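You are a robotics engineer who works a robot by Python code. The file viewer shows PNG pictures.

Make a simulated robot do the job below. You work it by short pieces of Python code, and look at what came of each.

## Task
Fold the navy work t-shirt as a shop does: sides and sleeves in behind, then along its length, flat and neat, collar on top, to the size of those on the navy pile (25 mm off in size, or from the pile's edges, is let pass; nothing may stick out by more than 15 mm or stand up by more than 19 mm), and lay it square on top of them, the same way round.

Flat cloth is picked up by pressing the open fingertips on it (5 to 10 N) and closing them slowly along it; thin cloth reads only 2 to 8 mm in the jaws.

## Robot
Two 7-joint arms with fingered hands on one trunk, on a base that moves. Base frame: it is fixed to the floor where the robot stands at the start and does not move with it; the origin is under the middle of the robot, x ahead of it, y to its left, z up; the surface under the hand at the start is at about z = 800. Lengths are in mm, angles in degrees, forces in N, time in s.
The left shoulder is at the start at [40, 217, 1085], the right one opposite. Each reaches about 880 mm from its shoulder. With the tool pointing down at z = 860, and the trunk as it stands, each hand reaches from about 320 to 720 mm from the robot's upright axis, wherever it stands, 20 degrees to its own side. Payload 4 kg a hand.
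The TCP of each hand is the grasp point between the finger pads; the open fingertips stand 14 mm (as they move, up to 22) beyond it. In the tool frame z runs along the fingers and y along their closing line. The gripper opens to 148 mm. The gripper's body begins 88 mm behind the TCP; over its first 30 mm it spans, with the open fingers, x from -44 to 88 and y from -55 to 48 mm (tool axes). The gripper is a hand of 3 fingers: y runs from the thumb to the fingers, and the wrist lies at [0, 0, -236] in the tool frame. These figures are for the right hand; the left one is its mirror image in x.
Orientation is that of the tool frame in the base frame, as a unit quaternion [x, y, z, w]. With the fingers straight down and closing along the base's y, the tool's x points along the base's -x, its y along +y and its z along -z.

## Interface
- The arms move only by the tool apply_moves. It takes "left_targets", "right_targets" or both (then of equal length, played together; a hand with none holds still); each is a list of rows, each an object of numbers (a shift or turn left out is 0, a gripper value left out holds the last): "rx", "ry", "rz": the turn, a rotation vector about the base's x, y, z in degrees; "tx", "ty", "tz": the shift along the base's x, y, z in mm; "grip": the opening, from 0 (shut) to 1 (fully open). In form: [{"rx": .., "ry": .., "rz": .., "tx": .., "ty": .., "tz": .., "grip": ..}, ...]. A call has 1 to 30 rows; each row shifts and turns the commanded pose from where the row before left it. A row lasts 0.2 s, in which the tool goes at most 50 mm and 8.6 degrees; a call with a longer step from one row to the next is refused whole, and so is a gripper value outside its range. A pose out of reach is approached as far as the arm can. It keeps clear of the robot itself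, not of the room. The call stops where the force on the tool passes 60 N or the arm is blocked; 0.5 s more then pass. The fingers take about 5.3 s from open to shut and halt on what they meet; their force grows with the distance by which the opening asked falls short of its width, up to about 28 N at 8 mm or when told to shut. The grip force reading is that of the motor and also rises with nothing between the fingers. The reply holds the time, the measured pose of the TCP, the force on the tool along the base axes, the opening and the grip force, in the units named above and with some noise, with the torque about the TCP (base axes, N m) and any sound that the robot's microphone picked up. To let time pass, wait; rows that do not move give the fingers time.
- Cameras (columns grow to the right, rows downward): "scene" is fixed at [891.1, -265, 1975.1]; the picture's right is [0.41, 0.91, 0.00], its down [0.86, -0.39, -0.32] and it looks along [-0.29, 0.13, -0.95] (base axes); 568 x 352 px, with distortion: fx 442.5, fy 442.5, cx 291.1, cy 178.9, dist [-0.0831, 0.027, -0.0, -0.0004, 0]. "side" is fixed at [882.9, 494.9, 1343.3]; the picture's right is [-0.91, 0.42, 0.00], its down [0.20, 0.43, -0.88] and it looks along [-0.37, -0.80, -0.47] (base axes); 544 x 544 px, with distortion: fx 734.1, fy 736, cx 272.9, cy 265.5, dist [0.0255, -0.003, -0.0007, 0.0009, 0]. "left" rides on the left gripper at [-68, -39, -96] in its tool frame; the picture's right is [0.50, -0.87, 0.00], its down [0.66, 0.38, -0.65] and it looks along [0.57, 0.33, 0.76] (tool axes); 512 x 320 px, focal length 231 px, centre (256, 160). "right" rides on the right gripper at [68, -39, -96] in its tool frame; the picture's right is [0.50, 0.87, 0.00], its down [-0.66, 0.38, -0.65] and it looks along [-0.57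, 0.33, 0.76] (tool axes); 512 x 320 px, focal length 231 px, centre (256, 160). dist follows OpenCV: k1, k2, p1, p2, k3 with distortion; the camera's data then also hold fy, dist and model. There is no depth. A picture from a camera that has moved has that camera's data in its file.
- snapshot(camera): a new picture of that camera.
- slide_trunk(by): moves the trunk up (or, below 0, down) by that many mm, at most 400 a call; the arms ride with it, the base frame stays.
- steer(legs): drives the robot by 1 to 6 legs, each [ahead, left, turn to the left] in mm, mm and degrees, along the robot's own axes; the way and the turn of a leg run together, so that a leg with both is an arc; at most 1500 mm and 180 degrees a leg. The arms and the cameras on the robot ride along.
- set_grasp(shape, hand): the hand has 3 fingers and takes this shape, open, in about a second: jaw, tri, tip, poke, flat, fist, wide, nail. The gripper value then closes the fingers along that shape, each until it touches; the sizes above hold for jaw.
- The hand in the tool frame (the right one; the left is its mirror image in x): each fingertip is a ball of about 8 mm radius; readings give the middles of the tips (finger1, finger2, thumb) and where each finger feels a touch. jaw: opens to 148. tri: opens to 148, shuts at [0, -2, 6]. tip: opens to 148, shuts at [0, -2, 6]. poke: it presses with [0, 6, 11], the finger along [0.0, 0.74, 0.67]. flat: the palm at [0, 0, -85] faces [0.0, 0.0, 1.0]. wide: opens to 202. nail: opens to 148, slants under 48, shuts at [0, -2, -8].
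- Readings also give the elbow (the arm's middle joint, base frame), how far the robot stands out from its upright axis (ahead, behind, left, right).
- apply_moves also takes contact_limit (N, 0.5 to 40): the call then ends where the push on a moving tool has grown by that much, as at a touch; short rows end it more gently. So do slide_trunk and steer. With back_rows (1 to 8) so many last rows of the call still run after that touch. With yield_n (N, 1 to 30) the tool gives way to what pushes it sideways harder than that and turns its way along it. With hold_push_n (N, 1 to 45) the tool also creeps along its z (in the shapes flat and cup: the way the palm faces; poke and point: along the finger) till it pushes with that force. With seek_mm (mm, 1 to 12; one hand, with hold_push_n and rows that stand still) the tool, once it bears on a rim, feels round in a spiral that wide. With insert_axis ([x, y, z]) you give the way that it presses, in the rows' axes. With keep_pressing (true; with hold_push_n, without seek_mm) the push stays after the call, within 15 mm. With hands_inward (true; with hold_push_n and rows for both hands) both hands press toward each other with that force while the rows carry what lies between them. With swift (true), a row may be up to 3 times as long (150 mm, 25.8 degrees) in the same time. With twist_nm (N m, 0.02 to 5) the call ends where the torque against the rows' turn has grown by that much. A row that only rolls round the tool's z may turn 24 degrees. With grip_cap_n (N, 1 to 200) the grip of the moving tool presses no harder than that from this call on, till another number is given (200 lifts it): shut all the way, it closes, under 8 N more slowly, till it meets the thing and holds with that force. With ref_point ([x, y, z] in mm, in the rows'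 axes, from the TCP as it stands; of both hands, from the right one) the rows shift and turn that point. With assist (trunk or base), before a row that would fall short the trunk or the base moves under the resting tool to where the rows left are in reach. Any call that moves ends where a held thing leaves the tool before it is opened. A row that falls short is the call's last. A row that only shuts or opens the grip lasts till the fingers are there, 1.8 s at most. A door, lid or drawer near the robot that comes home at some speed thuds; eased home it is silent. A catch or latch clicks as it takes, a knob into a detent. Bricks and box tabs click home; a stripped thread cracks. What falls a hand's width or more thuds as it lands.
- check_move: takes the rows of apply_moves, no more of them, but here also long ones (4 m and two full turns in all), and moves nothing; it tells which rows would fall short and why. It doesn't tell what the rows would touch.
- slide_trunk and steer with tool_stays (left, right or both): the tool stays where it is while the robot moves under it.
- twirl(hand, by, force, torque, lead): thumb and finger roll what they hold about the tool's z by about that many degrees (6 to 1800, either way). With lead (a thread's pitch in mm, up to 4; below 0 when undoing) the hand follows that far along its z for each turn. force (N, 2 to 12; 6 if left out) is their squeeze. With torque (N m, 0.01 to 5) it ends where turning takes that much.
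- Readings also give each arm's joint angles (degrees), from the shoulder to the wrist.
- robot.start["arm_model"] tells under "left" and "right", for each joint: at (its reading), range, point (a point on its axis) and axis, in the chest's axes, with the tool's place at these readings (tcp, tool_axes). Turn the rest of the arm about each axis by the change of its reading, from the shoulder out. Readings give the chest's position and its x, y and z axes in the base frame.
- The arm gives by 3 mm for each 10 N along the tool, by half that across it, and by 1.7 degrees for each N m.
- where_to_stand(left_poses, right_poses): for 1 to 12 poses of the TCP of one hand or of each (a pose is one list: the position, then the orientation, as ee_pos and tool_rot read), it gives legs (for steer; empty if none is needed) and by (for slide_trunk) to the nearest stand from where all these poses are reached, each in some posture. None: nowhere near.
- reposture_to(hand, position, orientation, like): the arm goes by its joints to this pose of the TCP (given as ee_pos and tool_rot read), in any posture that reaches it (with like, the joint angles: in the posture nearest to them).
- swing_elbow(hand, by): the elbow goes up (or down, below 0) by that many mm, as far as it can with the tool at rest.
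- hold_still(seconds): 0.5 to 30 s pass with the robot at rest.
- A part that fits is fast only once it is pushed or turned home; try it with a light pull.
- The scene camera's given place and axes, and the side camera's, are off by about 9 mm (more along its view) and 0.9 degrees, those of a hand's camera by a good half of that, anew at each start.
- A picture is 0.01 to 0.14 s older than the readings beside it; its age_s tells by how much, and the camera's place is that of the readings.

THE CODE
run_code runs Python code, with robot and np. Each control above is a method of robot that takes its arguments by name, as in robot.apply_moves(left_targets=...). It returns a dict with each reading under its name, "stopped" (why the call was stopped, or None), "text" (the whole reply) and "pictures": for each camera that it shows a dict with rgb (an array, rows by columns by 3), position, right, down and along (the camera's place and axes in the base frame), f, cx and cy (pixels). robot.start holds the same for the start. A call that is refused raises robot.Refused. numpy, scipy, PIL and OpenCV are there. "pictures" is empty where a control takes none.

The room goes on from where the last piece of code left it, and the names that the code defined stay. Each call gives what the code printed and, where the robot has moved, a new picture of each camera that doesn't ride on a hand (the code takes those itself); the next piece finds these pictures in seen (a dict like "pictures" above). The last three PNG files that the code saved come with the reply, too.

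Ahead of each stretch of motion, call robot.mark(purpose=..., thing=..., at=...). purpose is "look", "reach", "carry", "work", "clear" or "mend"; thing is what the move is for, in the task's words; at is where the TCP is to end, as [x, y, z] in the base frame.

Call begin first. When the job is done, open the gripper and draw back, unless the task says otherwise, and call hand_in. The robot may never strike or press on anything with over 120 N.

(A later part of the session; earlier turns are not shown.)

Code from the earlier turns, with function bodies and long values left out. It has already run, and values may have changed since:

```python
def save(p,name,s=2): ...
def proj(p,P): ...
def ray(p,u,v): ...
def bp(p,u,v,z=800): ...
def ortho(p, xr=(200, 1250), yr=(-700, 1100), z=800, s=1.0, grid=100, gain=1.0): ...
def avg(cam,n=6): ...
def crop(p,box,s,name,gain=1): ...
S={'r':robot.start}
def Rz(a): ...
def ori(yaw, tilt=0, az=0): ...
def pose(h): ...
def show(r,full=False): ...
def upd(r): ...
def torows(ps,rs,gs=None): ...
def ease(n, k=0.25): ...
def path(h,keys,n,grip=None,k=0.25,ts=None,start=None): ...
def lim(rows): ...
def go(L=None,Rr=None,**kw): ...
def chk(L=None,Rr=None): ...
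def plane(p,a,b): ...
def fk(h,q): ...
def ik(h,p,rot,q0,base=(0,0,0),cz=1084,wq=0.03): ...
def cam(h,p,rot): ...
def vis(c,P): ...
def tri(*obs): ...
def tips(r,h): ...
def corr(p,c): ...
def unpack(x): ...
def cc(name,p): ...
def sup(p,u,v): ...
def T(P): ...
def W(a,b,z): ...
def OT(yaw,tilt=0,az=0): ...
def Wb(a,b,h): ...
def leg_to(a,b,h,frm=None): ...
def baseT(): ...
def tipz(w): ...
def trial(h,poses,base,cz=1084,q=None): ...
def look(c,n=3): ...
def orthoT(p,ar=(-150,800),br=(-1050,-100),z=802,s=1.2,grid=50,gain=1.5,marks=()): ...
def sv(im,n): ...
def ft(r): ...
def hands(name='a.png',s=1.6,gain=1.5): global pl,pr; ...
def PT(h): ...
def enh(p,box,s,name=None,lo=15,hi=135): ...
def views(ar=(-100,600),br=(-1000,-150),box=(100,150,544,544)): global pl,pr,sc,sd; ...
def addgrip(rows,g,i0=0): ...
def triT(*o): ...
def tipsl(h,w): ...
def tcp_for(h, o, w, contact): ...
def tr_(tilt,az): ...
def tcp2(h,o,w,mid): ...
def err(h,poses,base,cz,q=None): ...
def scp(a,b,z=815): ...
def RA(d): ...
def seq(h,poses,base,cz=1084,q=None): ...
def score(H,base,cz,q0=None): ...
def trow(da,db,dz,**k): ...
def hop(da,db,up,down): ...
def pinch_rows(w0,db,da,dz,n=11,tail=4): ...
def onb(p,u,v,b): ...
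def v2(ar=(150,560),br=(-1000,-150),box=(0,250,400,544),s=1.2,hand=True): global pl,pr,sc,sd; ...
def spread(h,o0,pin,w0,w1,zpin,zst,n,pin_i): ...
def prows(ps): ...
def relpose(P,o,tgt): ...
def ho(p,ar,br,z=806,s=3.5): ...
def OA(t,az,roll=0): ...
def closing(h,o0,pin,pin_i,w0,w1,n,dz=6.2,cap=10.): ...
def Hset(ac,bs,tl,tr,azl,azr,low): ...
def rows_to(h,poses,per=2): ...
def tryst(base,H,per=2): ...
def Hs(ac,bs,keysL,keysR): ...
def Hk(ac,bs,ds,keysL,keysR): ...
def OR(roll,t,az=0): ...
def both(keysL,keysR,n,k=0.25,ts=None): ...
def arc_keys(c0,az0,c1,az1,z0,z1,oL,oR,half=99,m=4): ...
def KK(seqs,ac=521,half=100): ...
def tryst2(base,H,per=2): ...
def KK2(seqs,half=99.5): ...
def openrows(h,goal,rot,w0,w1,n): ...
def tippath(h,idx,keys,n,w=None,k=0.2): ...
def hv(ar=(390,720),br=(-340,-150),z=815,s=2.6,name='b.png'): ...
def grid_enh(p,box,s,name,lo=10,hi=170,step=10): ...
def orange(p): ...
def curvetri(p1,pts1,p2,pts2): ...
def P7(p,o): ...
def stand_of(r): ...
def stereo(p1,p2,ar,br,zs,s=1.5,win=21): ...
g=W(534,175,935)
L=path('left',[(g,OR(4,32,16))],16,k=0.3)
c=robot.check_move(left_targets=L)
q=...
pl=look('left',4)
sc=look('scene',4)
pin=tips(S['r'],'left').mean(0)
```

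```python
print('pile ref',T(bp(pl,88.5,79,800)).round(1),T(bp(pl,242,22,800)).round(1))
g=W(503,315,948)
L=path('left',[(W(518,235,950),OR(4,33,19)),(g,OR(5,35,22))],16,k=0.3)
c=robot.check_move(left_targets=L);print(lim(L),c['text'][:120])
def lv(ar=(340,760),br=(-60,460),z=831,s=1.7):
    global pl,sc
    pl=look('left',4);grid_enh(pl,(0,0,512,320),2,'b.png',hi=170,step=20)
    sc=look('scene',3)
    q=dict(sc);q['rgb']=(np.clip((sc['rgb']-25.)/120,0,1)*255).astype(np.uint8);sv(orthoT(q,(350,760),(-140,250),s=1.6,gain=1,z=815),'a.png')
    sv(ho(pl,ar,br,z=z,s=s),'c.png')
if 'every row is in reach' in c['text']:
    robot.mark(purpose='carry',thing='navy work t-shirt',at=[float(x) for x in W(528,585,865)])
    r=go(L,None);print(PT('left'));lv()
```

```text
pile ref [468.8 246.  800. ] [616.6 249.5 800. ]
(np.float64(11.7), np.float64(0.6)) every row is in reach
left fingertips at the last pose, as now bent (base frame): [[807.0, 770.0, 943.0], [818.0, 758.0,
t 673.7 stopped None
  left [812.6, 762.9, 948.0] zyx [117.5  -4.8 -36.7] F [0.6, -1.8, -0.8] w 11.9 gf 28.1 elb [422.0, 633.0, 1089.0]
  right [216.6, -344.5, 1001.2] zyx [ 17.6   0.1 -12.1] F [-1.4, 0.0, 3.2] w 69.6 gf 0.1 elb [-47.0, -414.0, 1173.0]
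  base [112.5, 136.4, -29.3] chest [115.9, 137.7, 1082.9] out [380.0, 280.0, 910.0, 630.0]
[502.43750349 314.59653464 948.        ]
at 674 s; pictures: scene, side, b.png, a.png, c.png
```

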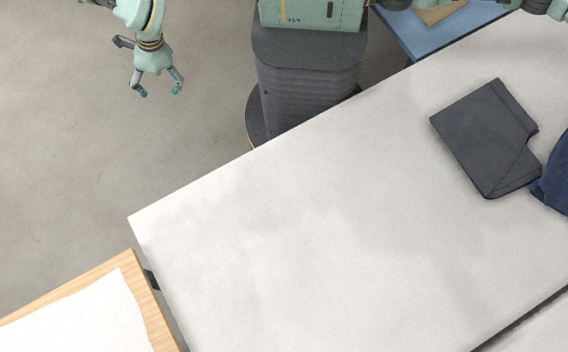

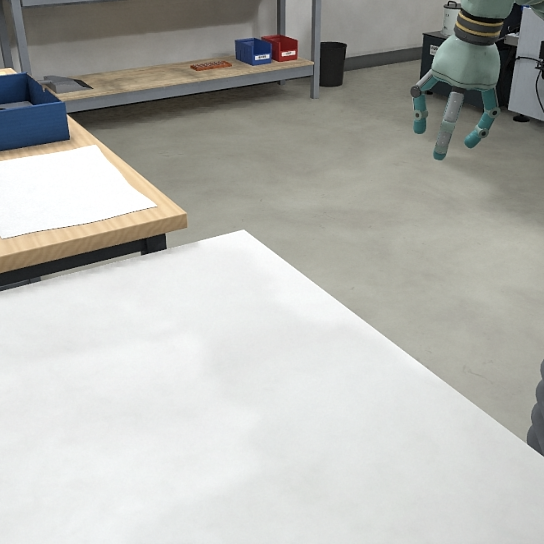

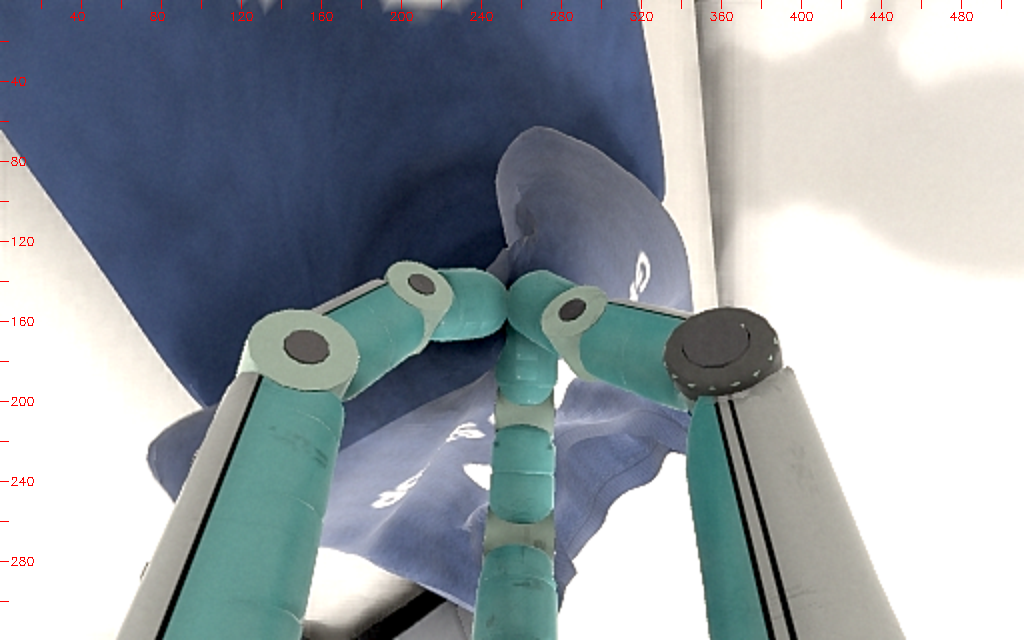

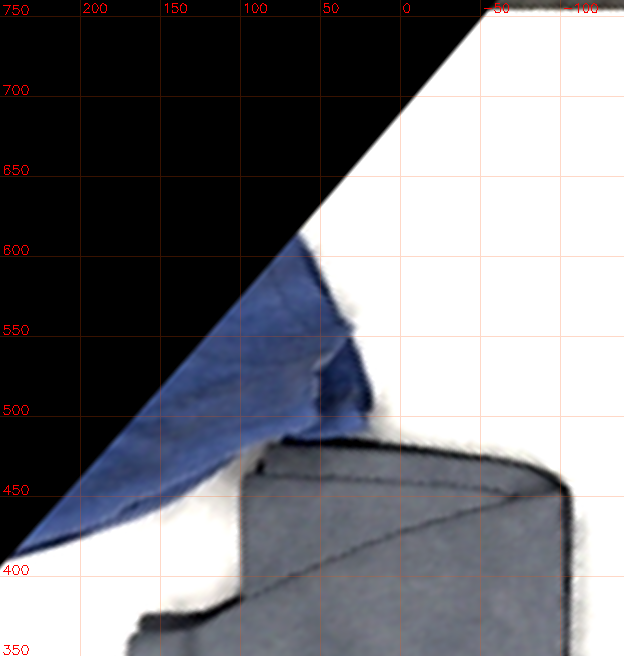

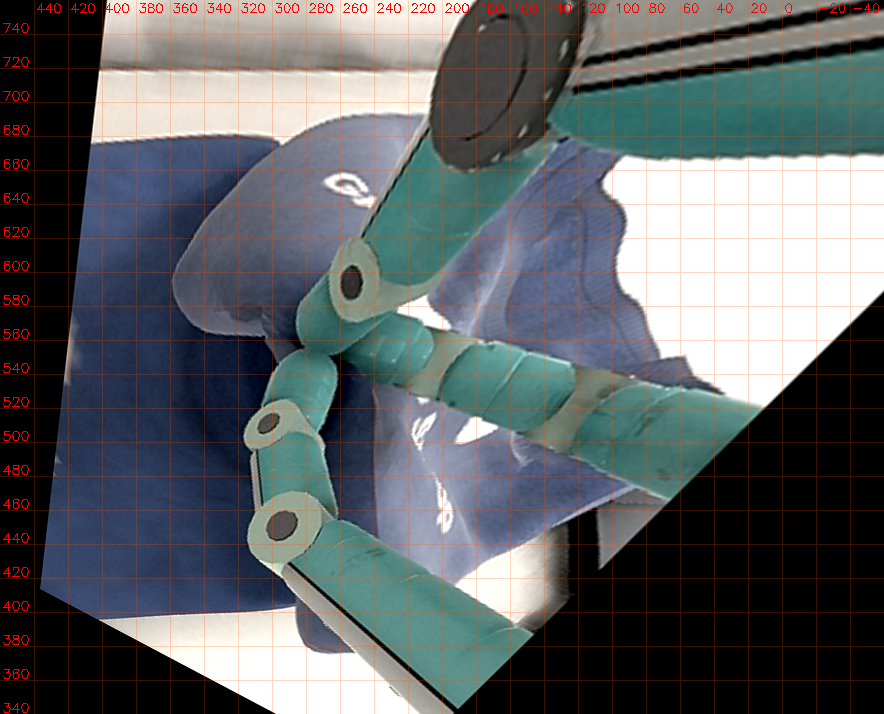

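```python
g=W(492,400,912)
L=path('left',[(g,OR(10,38,24))],14,k=0.3)
c=robot.check_move(left_targets=L);print(lim(L),c['text'][:120])
if 'every row is in reach' in c['text']:
    r=go(L,None);print(PT('left'),r['left_joint angles']);lv(br=(20,540))
```

```text
(np.float64(8.5), np.float64(0.6)) every row is in reach
left fingertips at the last pose, as now bent (base frame): [[788.0, 854.0, 908.0], [799.0, 843.0,
t 677.3 stopped None
  left [794.1, 846.6, 911.9] zyx [119.6  -8.9 -42.1] F [0.7, -2.4, -0.1] w 11.9 gf 26.1 elb [409.0, 639.0, 1079.0]
  right [216.6, -344.5, 1001.2] zyx [ 17.6   0.1 -12.1] F [-2.2, 0.3, 3.1] w 69.6 gf 0.0 elb [-47.0, -414.0, 1173.0]
  base [112.5, 136.4, -29.3] chest [115.8, 137.8, 1081.3] out [380.0, 280.0, 970.0, 630.0]
[492.15280341 399.697445   911.9       ] [94.6, 99.1, -91.7, 53.6, -128.6, 62.0, -0.3]
at 677 s; pictures: scene, side, b.png, a.png, c.png
```

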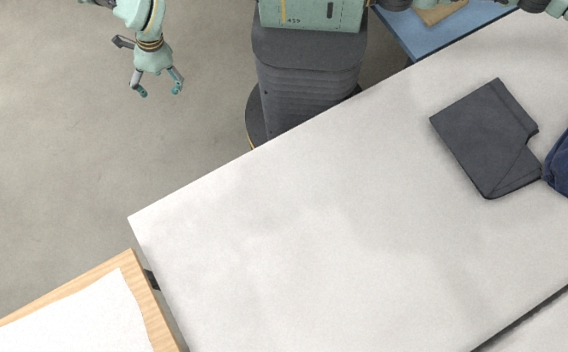

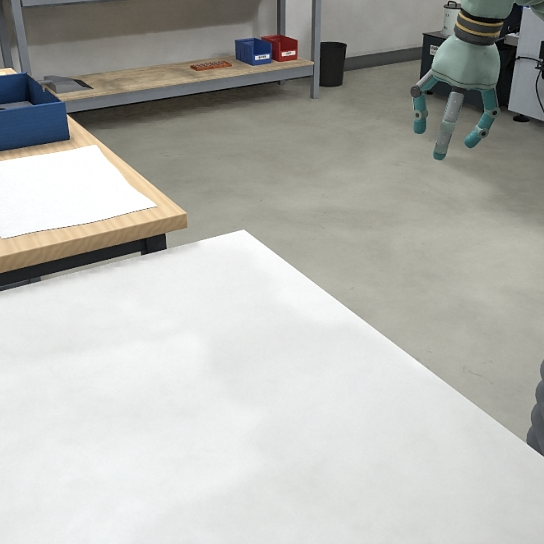

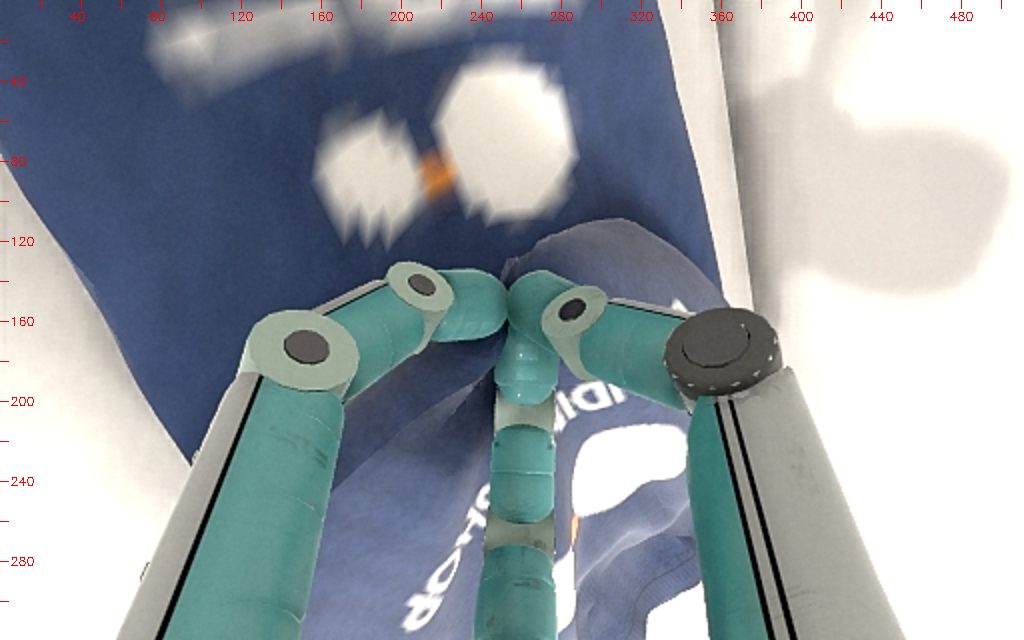

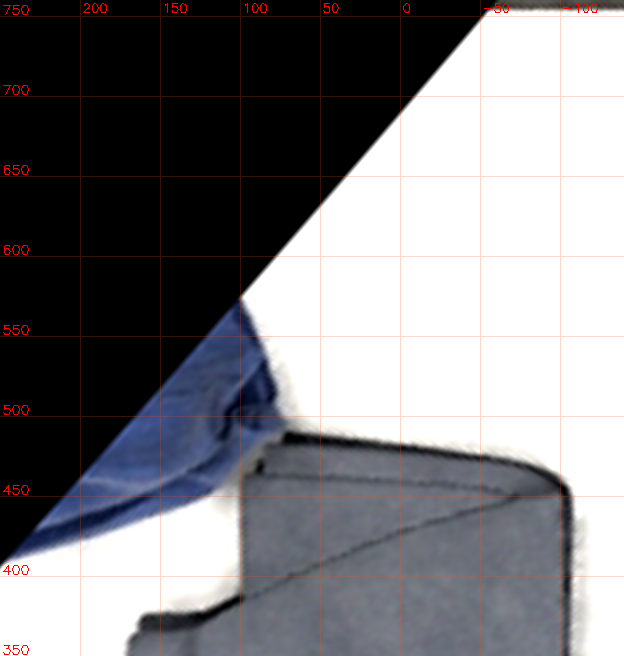

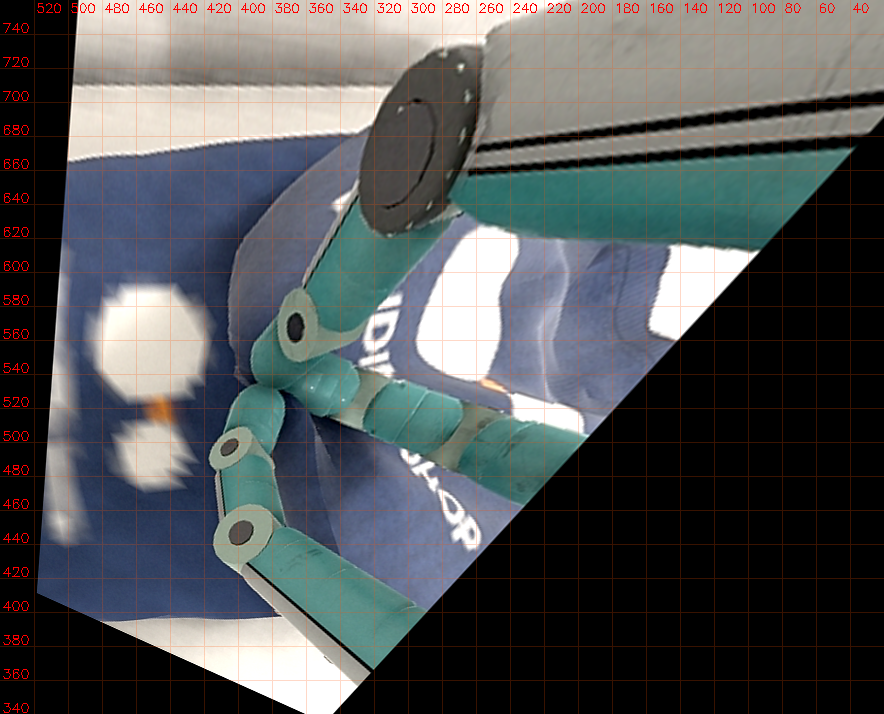

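```python
pl=look('left',8)
enh(pl,(230,80,400,230),6,'a.png',lo=25,hi=130)
enh(pl,(80,140,380,320),3.5,'b.png',lo=15,hi=150)
print(T(np.array(pl['position'])))
pin=tips(S['r'],'left').mean(0);print(T(pin))
for nm,uv in [('front',(305,109)),('f2',(270,119)),('side',(345,133)),('side2',(362,153)),('G',(339,152))]:
    print(nm,[(T(bp(pl,*uv,z)).round(0).tolist(),int(np.linalg.norm(bp(pl,*uv,z)-pin))) for z in (835,850,865,880)])
```

```text
[ 440.18236773  436.29101033 1018.0779724 ]
[495.42370333 401.02393804 911.15355143]
front [([601.0, 404.0, 835.0], 129), ([587.0, 407.0, 850.0], 110), ([574.0, 410.0, 865.0], 91), ([561.0, 412.0, 880.0], 73)]
f2 [([557.0, 407.0, 835.0], 98), ([547.0, 410.0, 850.0], 80), ([538.0, 412.0, 865.0], 63), ([528.0, 414.0, 880.0], 47)]
side [([652.0, 361.0, 835.0], 178), ([634.0, 367.0, 850.0], 155), ([617.0, 374.0, 865.0], 132), ([600.0, 380.0, 880.0], 110)]
side2 [([675.0, 327.0, 835.0], 209), ([656.0, 336.0, 850.0], 183), ([637.0, 345.0, 865.0], 159), ([618.0, 354.0, 880.0], 134)]
G [([637.0, 343.0, 835.0], 170), ([621.0, 351.0, 850.0], 148), ([605.0, 359.0, 865.0], 125), ([588.0, 366.0, 880.0], 104)]
at 677 s; pictures: a.png, b.png
```

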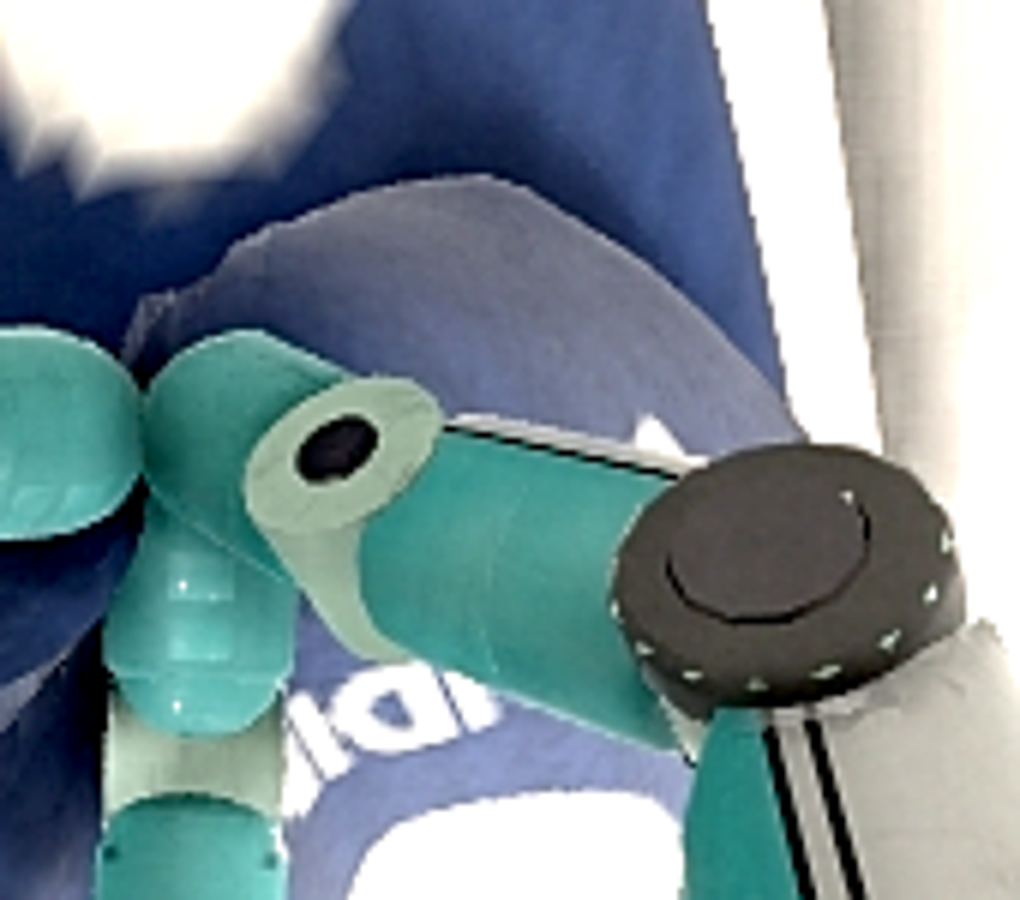

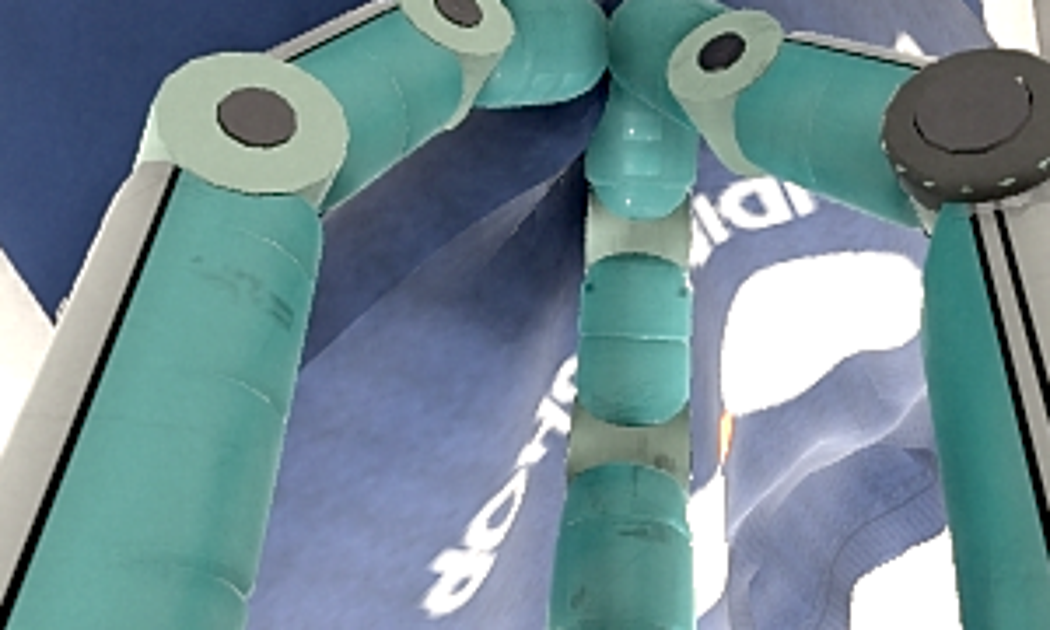

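```python
g=W(552,408,968)
for o in [OR(22,44,12),OR(22,47,14),OR(20,50,18)]:
    L=path('left',[(W(497,400,955),OR(14,40,20)),(g,o)],14,k=0.3)
    c=robot.check_move(left_targets=L);print(lim(L),c['text'][:120])
    if 'every row is in reach' in c['text']: break
if 'every row is in reach' in c['text']:
    robot.mark(purpose='mend',thing='navy work t-shirt',at=[float(x) for x in W(528,420,865)])
    r=go(L,None);print(PT('left'),r['left_joint angles']);lv(br=(20,540))
```

```text
(np.float64(10.8), np.float64(1.9)) every row is in reach
left fingertips at the last pose, as now bent (base frame): [[848.0, 869.0, 965.0], [857.0, 855.0,
t 680.8 stopped None
  left [852.0, 861.4, 967.6] zyx [108.8 -21.6 -48.7] F [-0.8, -1.7, -0.6] w 9.2 gf 27.7 elb [459.0, 611.0, 1088.0]
  right [216.6, -344.5, 1001.2] zyx [ 17.6   0.1 -12.1] F [-1.7, 0.1, 2.2] w 69.6 gf 0.0 elb [-48.0, -414.0, 1172.0]
  base [112.5, 136.4, -29.3] chest [116.1, 137.7, 1081.3] out [380.0, 280.0, 1010.0, 630.0]
[551.21634986 408.80499576 967.6       ] [93.3, 90.0, -82.7, 37.2, -126.5, 53.1, -24.0]
at 682 s; pictures: scene, side, b.png, a.png, c.png
```

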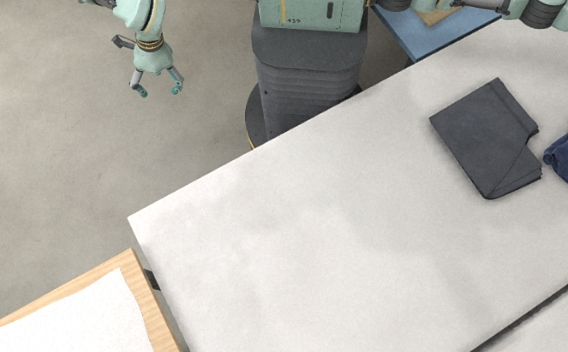

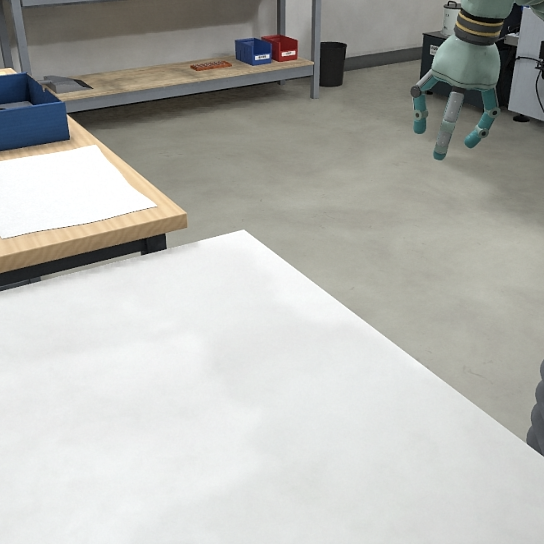

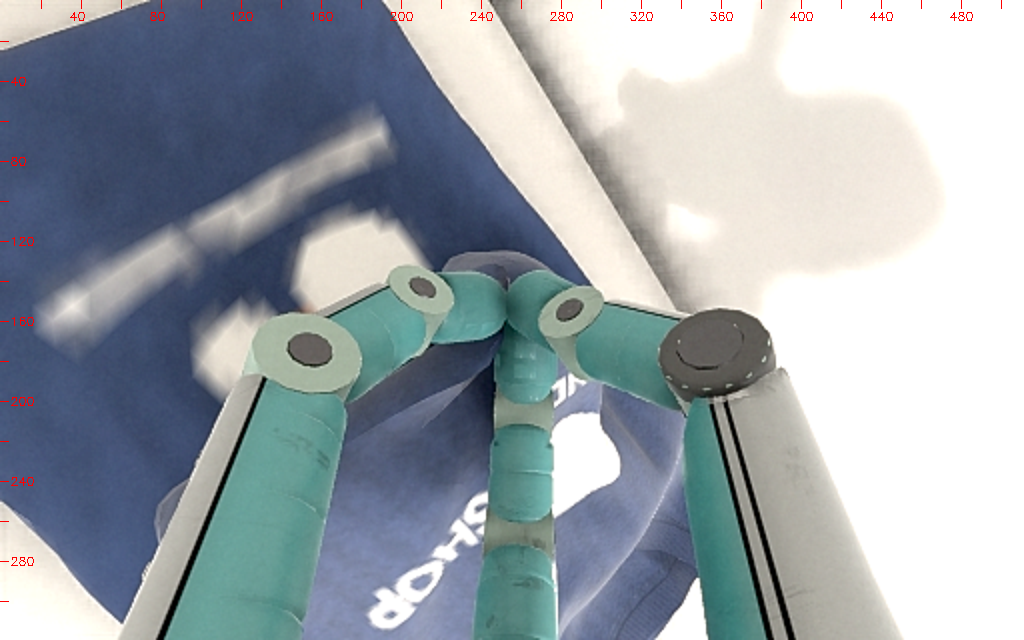

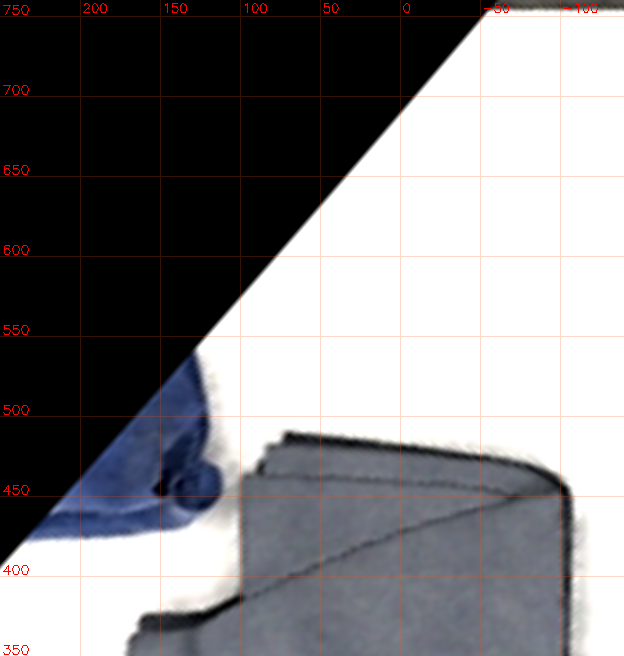

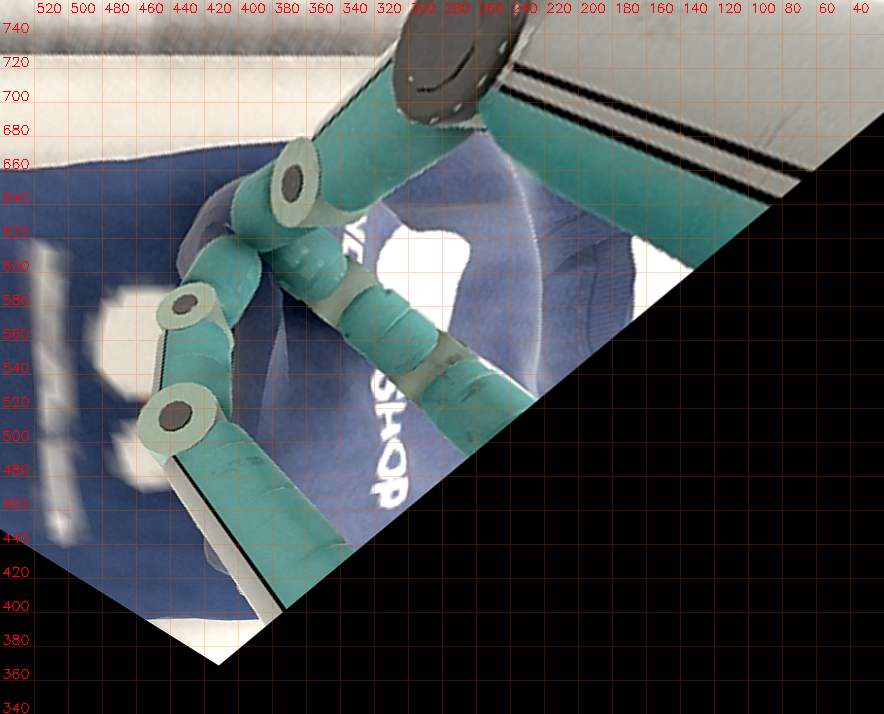

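```python
pl=look('left',8)
enh(pl,(190,95,330,215),7,'a.png',lo=25,hi=140)
print(T(np.array(pl['position'])), S['r']['left_fingertips'])
pin=tips(S['r'],'left').mean(0);print(T(pin))
for nm,uv in [('l',(222,133)),('m',(245,125)),('r',(272,131)),('near',(77,262)),('P',(193,306))]:
    print(nm,[(T(bp(pl,*uv,z)).round(0).tolist(),int(np.linalg.norm(bp(pl,*uv,z)-pin))) for z in (835,850,865,880,900,920)])
for a_,o in [(603,OR(25,58,12)),(595,OR(25,55,12)),(585,OR(24,52,12))]:
    L=path('left',[(W(a_,410,978),o)],8,k=0.3)
    c=robot.check_move(left_targets=L);print(a_,lim(L),c['text'][:120])
```

```text
[ 501.42013211  429.25813353 1079.02961766] [[-6.6, 5.6, 4.0], [7.8, -2.1, 2.0], [0.0, -8.2, 3.9]]
[554.63844973 409.60287329 966.52432887]
l [([597.0, 435.0, 835.0], 140), ([591.0, 434.0, 850.0], 124), ([585.0, 434.0, 865.0], 108), ([580.0, 434.0, 880.0], 93), ([572.0, 433.0, 900.0], 72), ([564.0, 433.0, 920.0], 52)]
m [([627.0, 428.0, 835.0], 151), ([619.0, 428.0, 850.0], 134), ([611.0, 428.0, 865.0], 117), ([604.0, 428.0, 880.0], 101), ([593.0, 428.0, 900.0], 79), ([583.0, 428.0, 920.0], 57)]
r [([653.0, 403.0, 835.0], 164), ([644.0, 405.0, 850.0], 146), ([635.0, 406.0, 865.0], 129), ([625.0, 408.0, 880.0], 111), ([613.0, 410.0, 900.0], 88), ([600.0, 412.0, 920.0], 65)]
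near [([426.0, 413.0, 835.0], 183), ([431.0, 414.0, 850.0], 170), ([436.0, 415.0, 865.0], 156), ([440.0, 416.0, 880.0], 143), ([446.0, 417.0, 900.0], 127), ([452.0, 419.0, 920.0], 112)]
P [([469.0, 313.0, 835.0], 184), ([471.0, 320.0, 850.0], 168), ([473.0, 327.0, 865.0], 154), ([475.0, 334.0, 880.0], 139), ([478.0, 344.0, 900.0], 121), ([481.0, 353.0, 920.0], 104)]
603 (np.float64(8.4), np.float64(2.4)) every row is in reach
left fingertips at the last pose, as now bent (base frame): [[902.0, 877.0, 976.0], [909.0, 861.0,
595 (np.float64(7.2), np.float64(1.9)) every row is in reach
left fingertips at the last pose, as now bent (base frame): [[894.0, 876.0, 976.0], [901.0, 861.0,
585 (np.float64(5.6), np.float64(1.4)) every row is in reach
left fingertips at the last pose, as now bent (base frame): [[883.0, 875.0, 976.0], [890.0, 860.0,
at 682 s; pictures: scene, side, a.png
```

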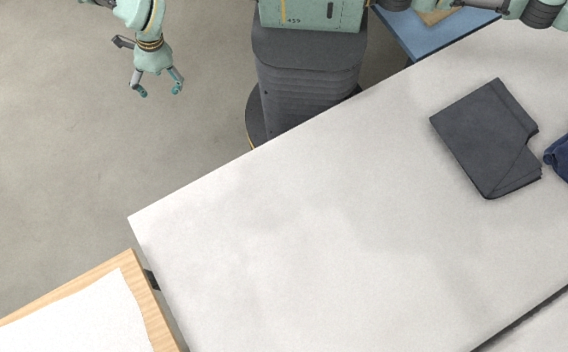

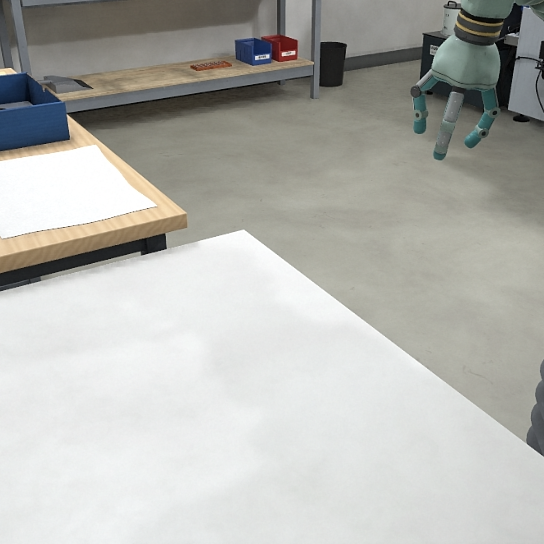

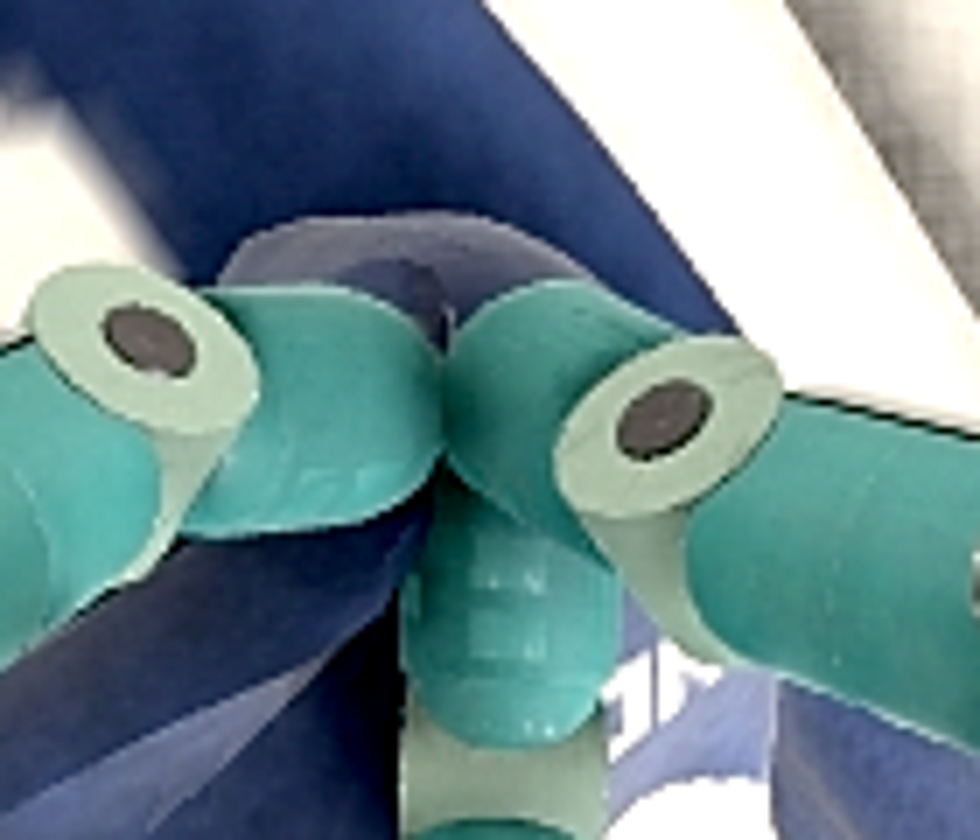

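```python
K=[(W(590,408,972),OR(24,54,12))]
L1=path('left',K,7,k=0.35)
st=K[0]
K2=[(W(586,408,956),OR(24,53,12)),(W(564,411,940),OR(23,50,13)),(W(542,415,918),OR(22,47,14)),(W(525,420,893),OR(20,45,15)),(W(518,424,872),OR(20,44,15))]
L2=path('left',K2,20,k=0.2,start=st)
L=L1+L2
c=robot.check_move(left_targets=L);print(lim(L),c['text'][:160])
if 'every row is in reach' in c['text']:
    robot.mark(purpose='carry',thing='navy work t-shirt',at=[float(x) for x in K2[-1][0]])
    r=go(L,None);print(PT('left'),r['left_joint angles']);lv(br=(20,540))
```

```text
(np.float64(8.0), np.float64(2.1)) every row is in reach
left fingertips at the last pose, as now bent (base frame): [[814.0, 881.0, 868.0], [823.0, 867.0, 870.0], [826.0, 875.0, 876.0]]
t 688.1 stopped None
  left [817.6, 873.0, 873.4] zyx [111.7 -19.1 -49.8] F [0.8, -2.4, 4.8] w 7.6 gf 27.8 elb [428.0, 630.0, 1080.0]
  right [216.3, -345.1, 1001.0] zyx [ 17.6   0.1 -12.1] F [-2.2, 0.1, 3.2] w 69.6 gf 0.1 elb [-47.0, -414.0, 1173.0]
  base [112.5, 136.4, -29.3] chest [115.4, 137.1, 1081.3] out [380.0, 280.0, 1000.0, 630.0]
[518.10536937 423.69065904 873.4       ] [74.5, 95.6, -96.8, 45.9, -107.4, 30.4, 1.1]
at 688 s; pictures: scene, side, b.png, a.png, c.png
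```

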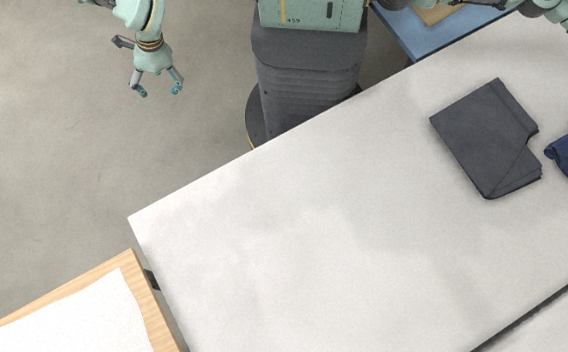

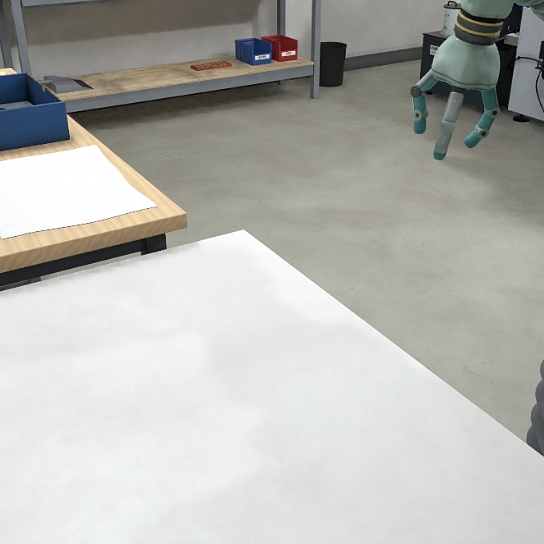

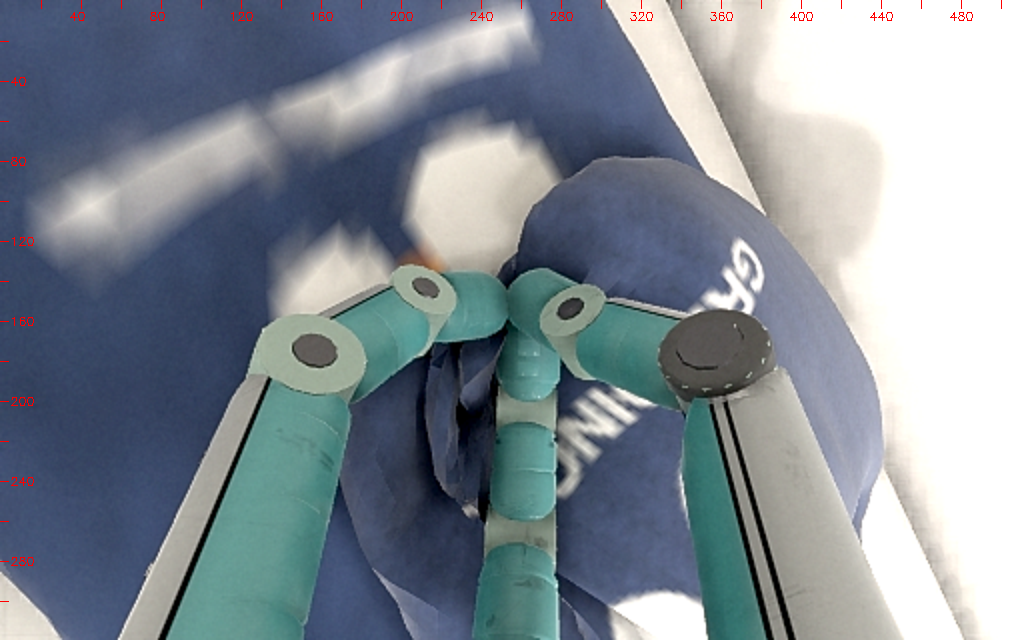

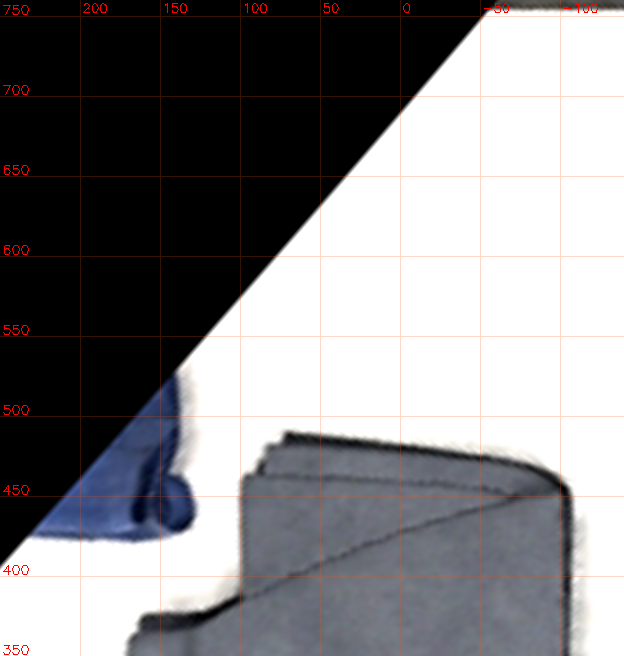

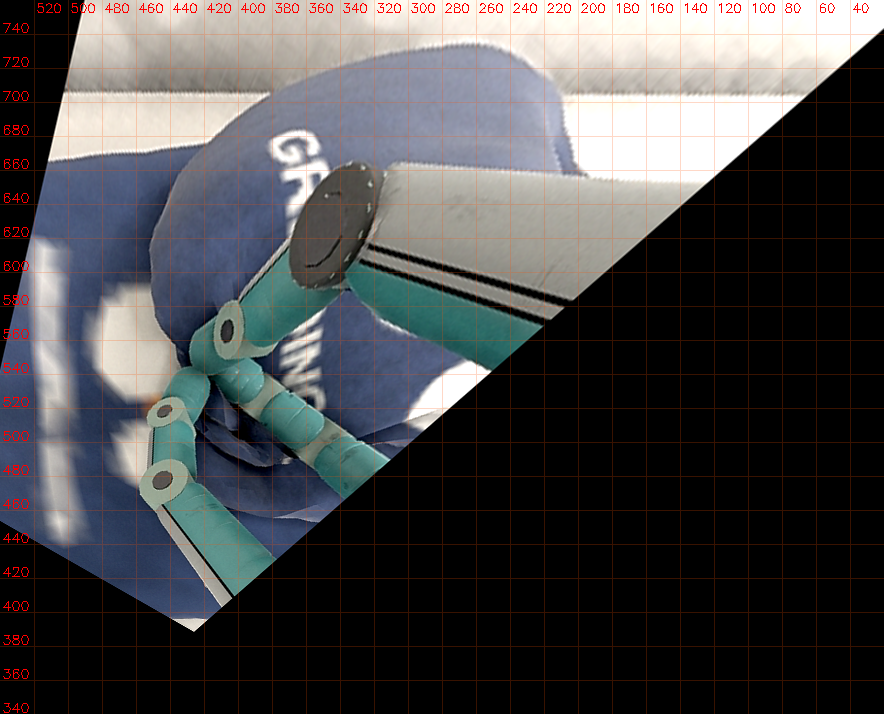

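```python
K=[(W(530,424,945),OR(21,46,14)),(W(585,418,972),OR(24,53,12))]
L1=path('left',K,12,k=0.3)
K2=[(W(580,418,950),OR(24,52,12)),(W(548,417,943),OR(22,47,13)),(W(512,416,936),OR(20,42,14))]
L2=path('left',K2,15,k=0.25,start=K[-1])
L=L1+L2
c=robot.check_move(left_targets=L);print(lim(L),c['text'][:160])
if 'every row is in reach' in c['text']:
    robot.mark(purpose='mend',thing='navy work t-shirt',at=[float(x) for x in W(468,420,872)])
    r=go(L,None);print(PT('left'),r['left_joint angles']);lv(br=(20,540))
```

```text
(np.float64(15.2), np.float64(2.0)) every row is in reach
left fingertips at the last pose, as now bent (base frame): [[809.0, 873.0, 932.0], [819.0, 859.0, 933.0], [820.0, 867.0, 938.0]]
t 693.9 stopped None
  left [812.6, 865.0, 935.1] zyx [110.4 -19.3 -46.9] F [0.6, -2.1, 0.2] w 4.3 gf 12.4 elb [415.0, 636.0, 1097.0]
  right [216.6, -344.5, 1001.2] zyx [ 17.6   0.1 -12.1] F [-1.6, -0.2, 2.7] w 69.6 gf 0.1 elb [-47.0, -414.0, 1172.0]
  base [112.5, 136.4, -29.3] chest [115.8, 137.8, 1081.3] out [380.0, 280.0, 1000.0, 630.0]
[512.35214258 416.21400327 935.1       ] [71.5, 98.5, -76.8, 50.0, -119.1, 48.3, -9.4]
at 694 s; pictures: scene, side, b.png, a.png, c.png
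```

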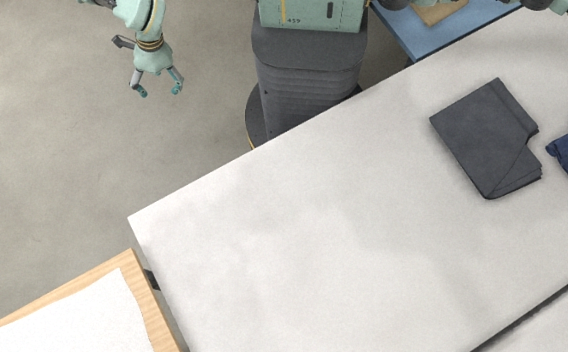

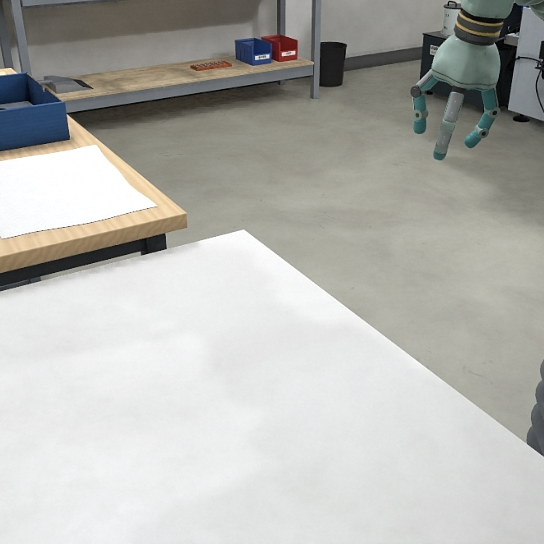

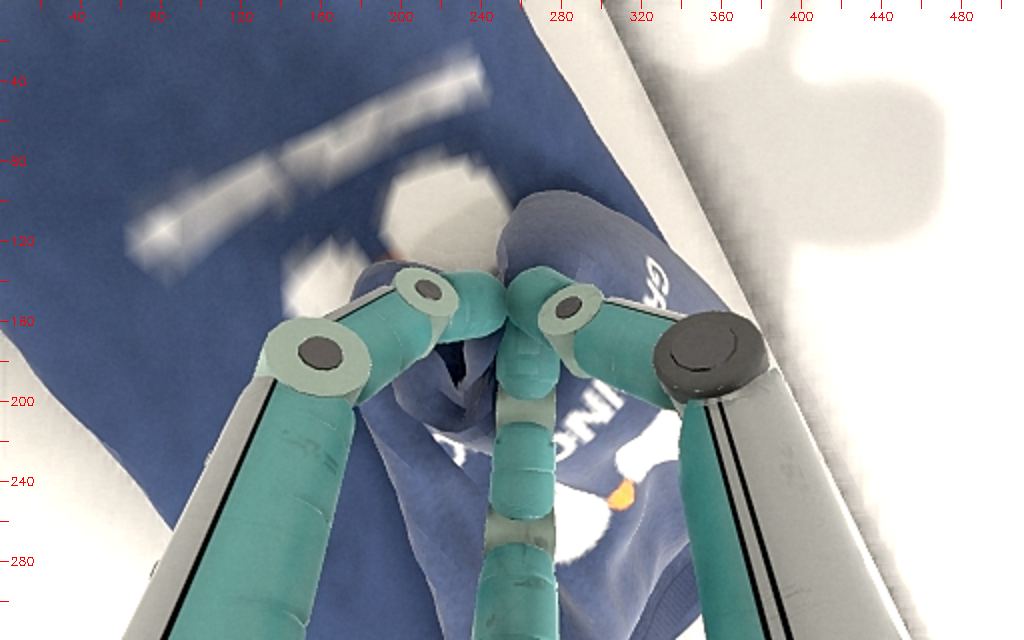

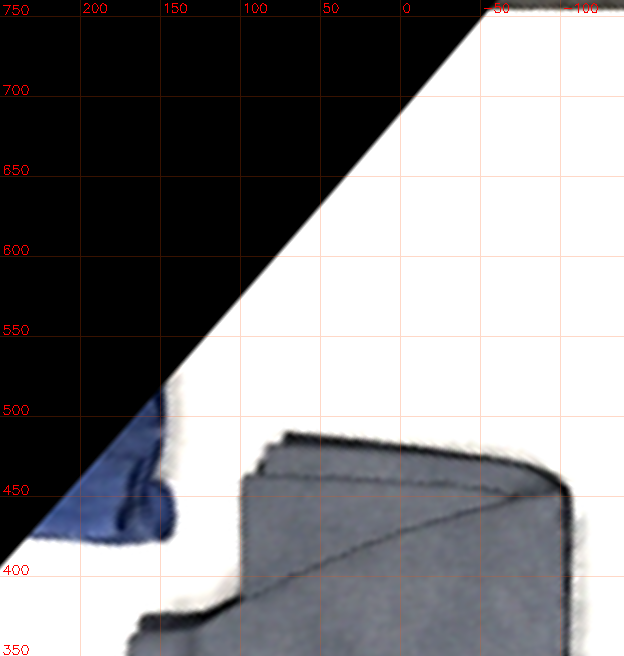

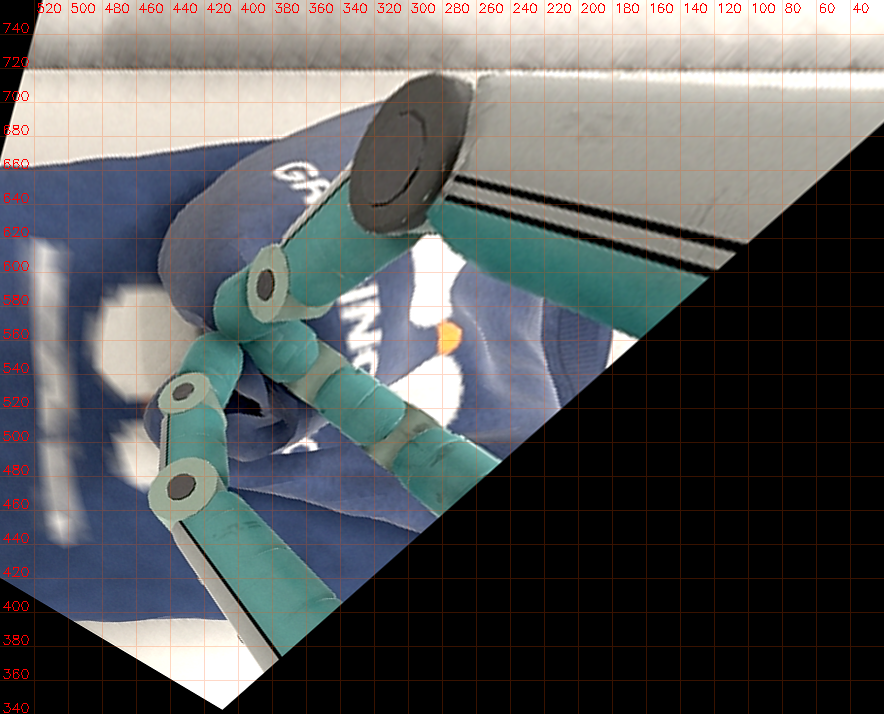

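```python
K=[(W(528,392,928),OR(18,42,14)),(W(538,362,905),OR(14,40,16)),(W(540,345,880),OR(10,38,18))]
L=path('left',K,14,k=0.25)
c=robot.check_move(left_targets=L);print(lim(L),c['text'][:160])
if 'every row is in reach' in c['text']:
    robot.mark(purpose='mend',thing='navy work t-shirt',at=[float(x) for x in K[-1][0]])
    r=go(L,None);print(PT('left'),r['left_joint angles']);lv(br=(20,540))
```

```text
(np.float64(9.0), np.float64(1.5)) every row is in reach
left fingertips at the last pose, as now bent (base frame): [[843.0, 803.0, 874.0], [853.0, 792.0, 877.0], [855.0, 800.0, 882.0]]
t 697.5 stopped None
  left [846.1, 797.6, 880.7] zyx [113.8  -9.7 -41.4] F [-0.5, -0.2, 3.0] w 4.0 gf 26.6 elb [451.0, 616.0, 1082.0]
  right [216.4, -344.7, 1001.1] zyx [ 17.6   0.1 -12.1] F [-1.7, 0.1, 2.6] w 69.6 gf 0.1 elb [-47.0, -414.0, 1173.0]
  base [112.5, 136.4, -29.3] chest [115.5, 137.5, 1081.3] out [380.0, 280.0, 950.0, 630.0]
[539.14879806 345.87945092 880.7       ] [68.3, 91.7, -76.4, 49.5, -118.5, 53.4, 2.1]
at 698 s; pictures: scene, side, b.png, a.png, c.png
```

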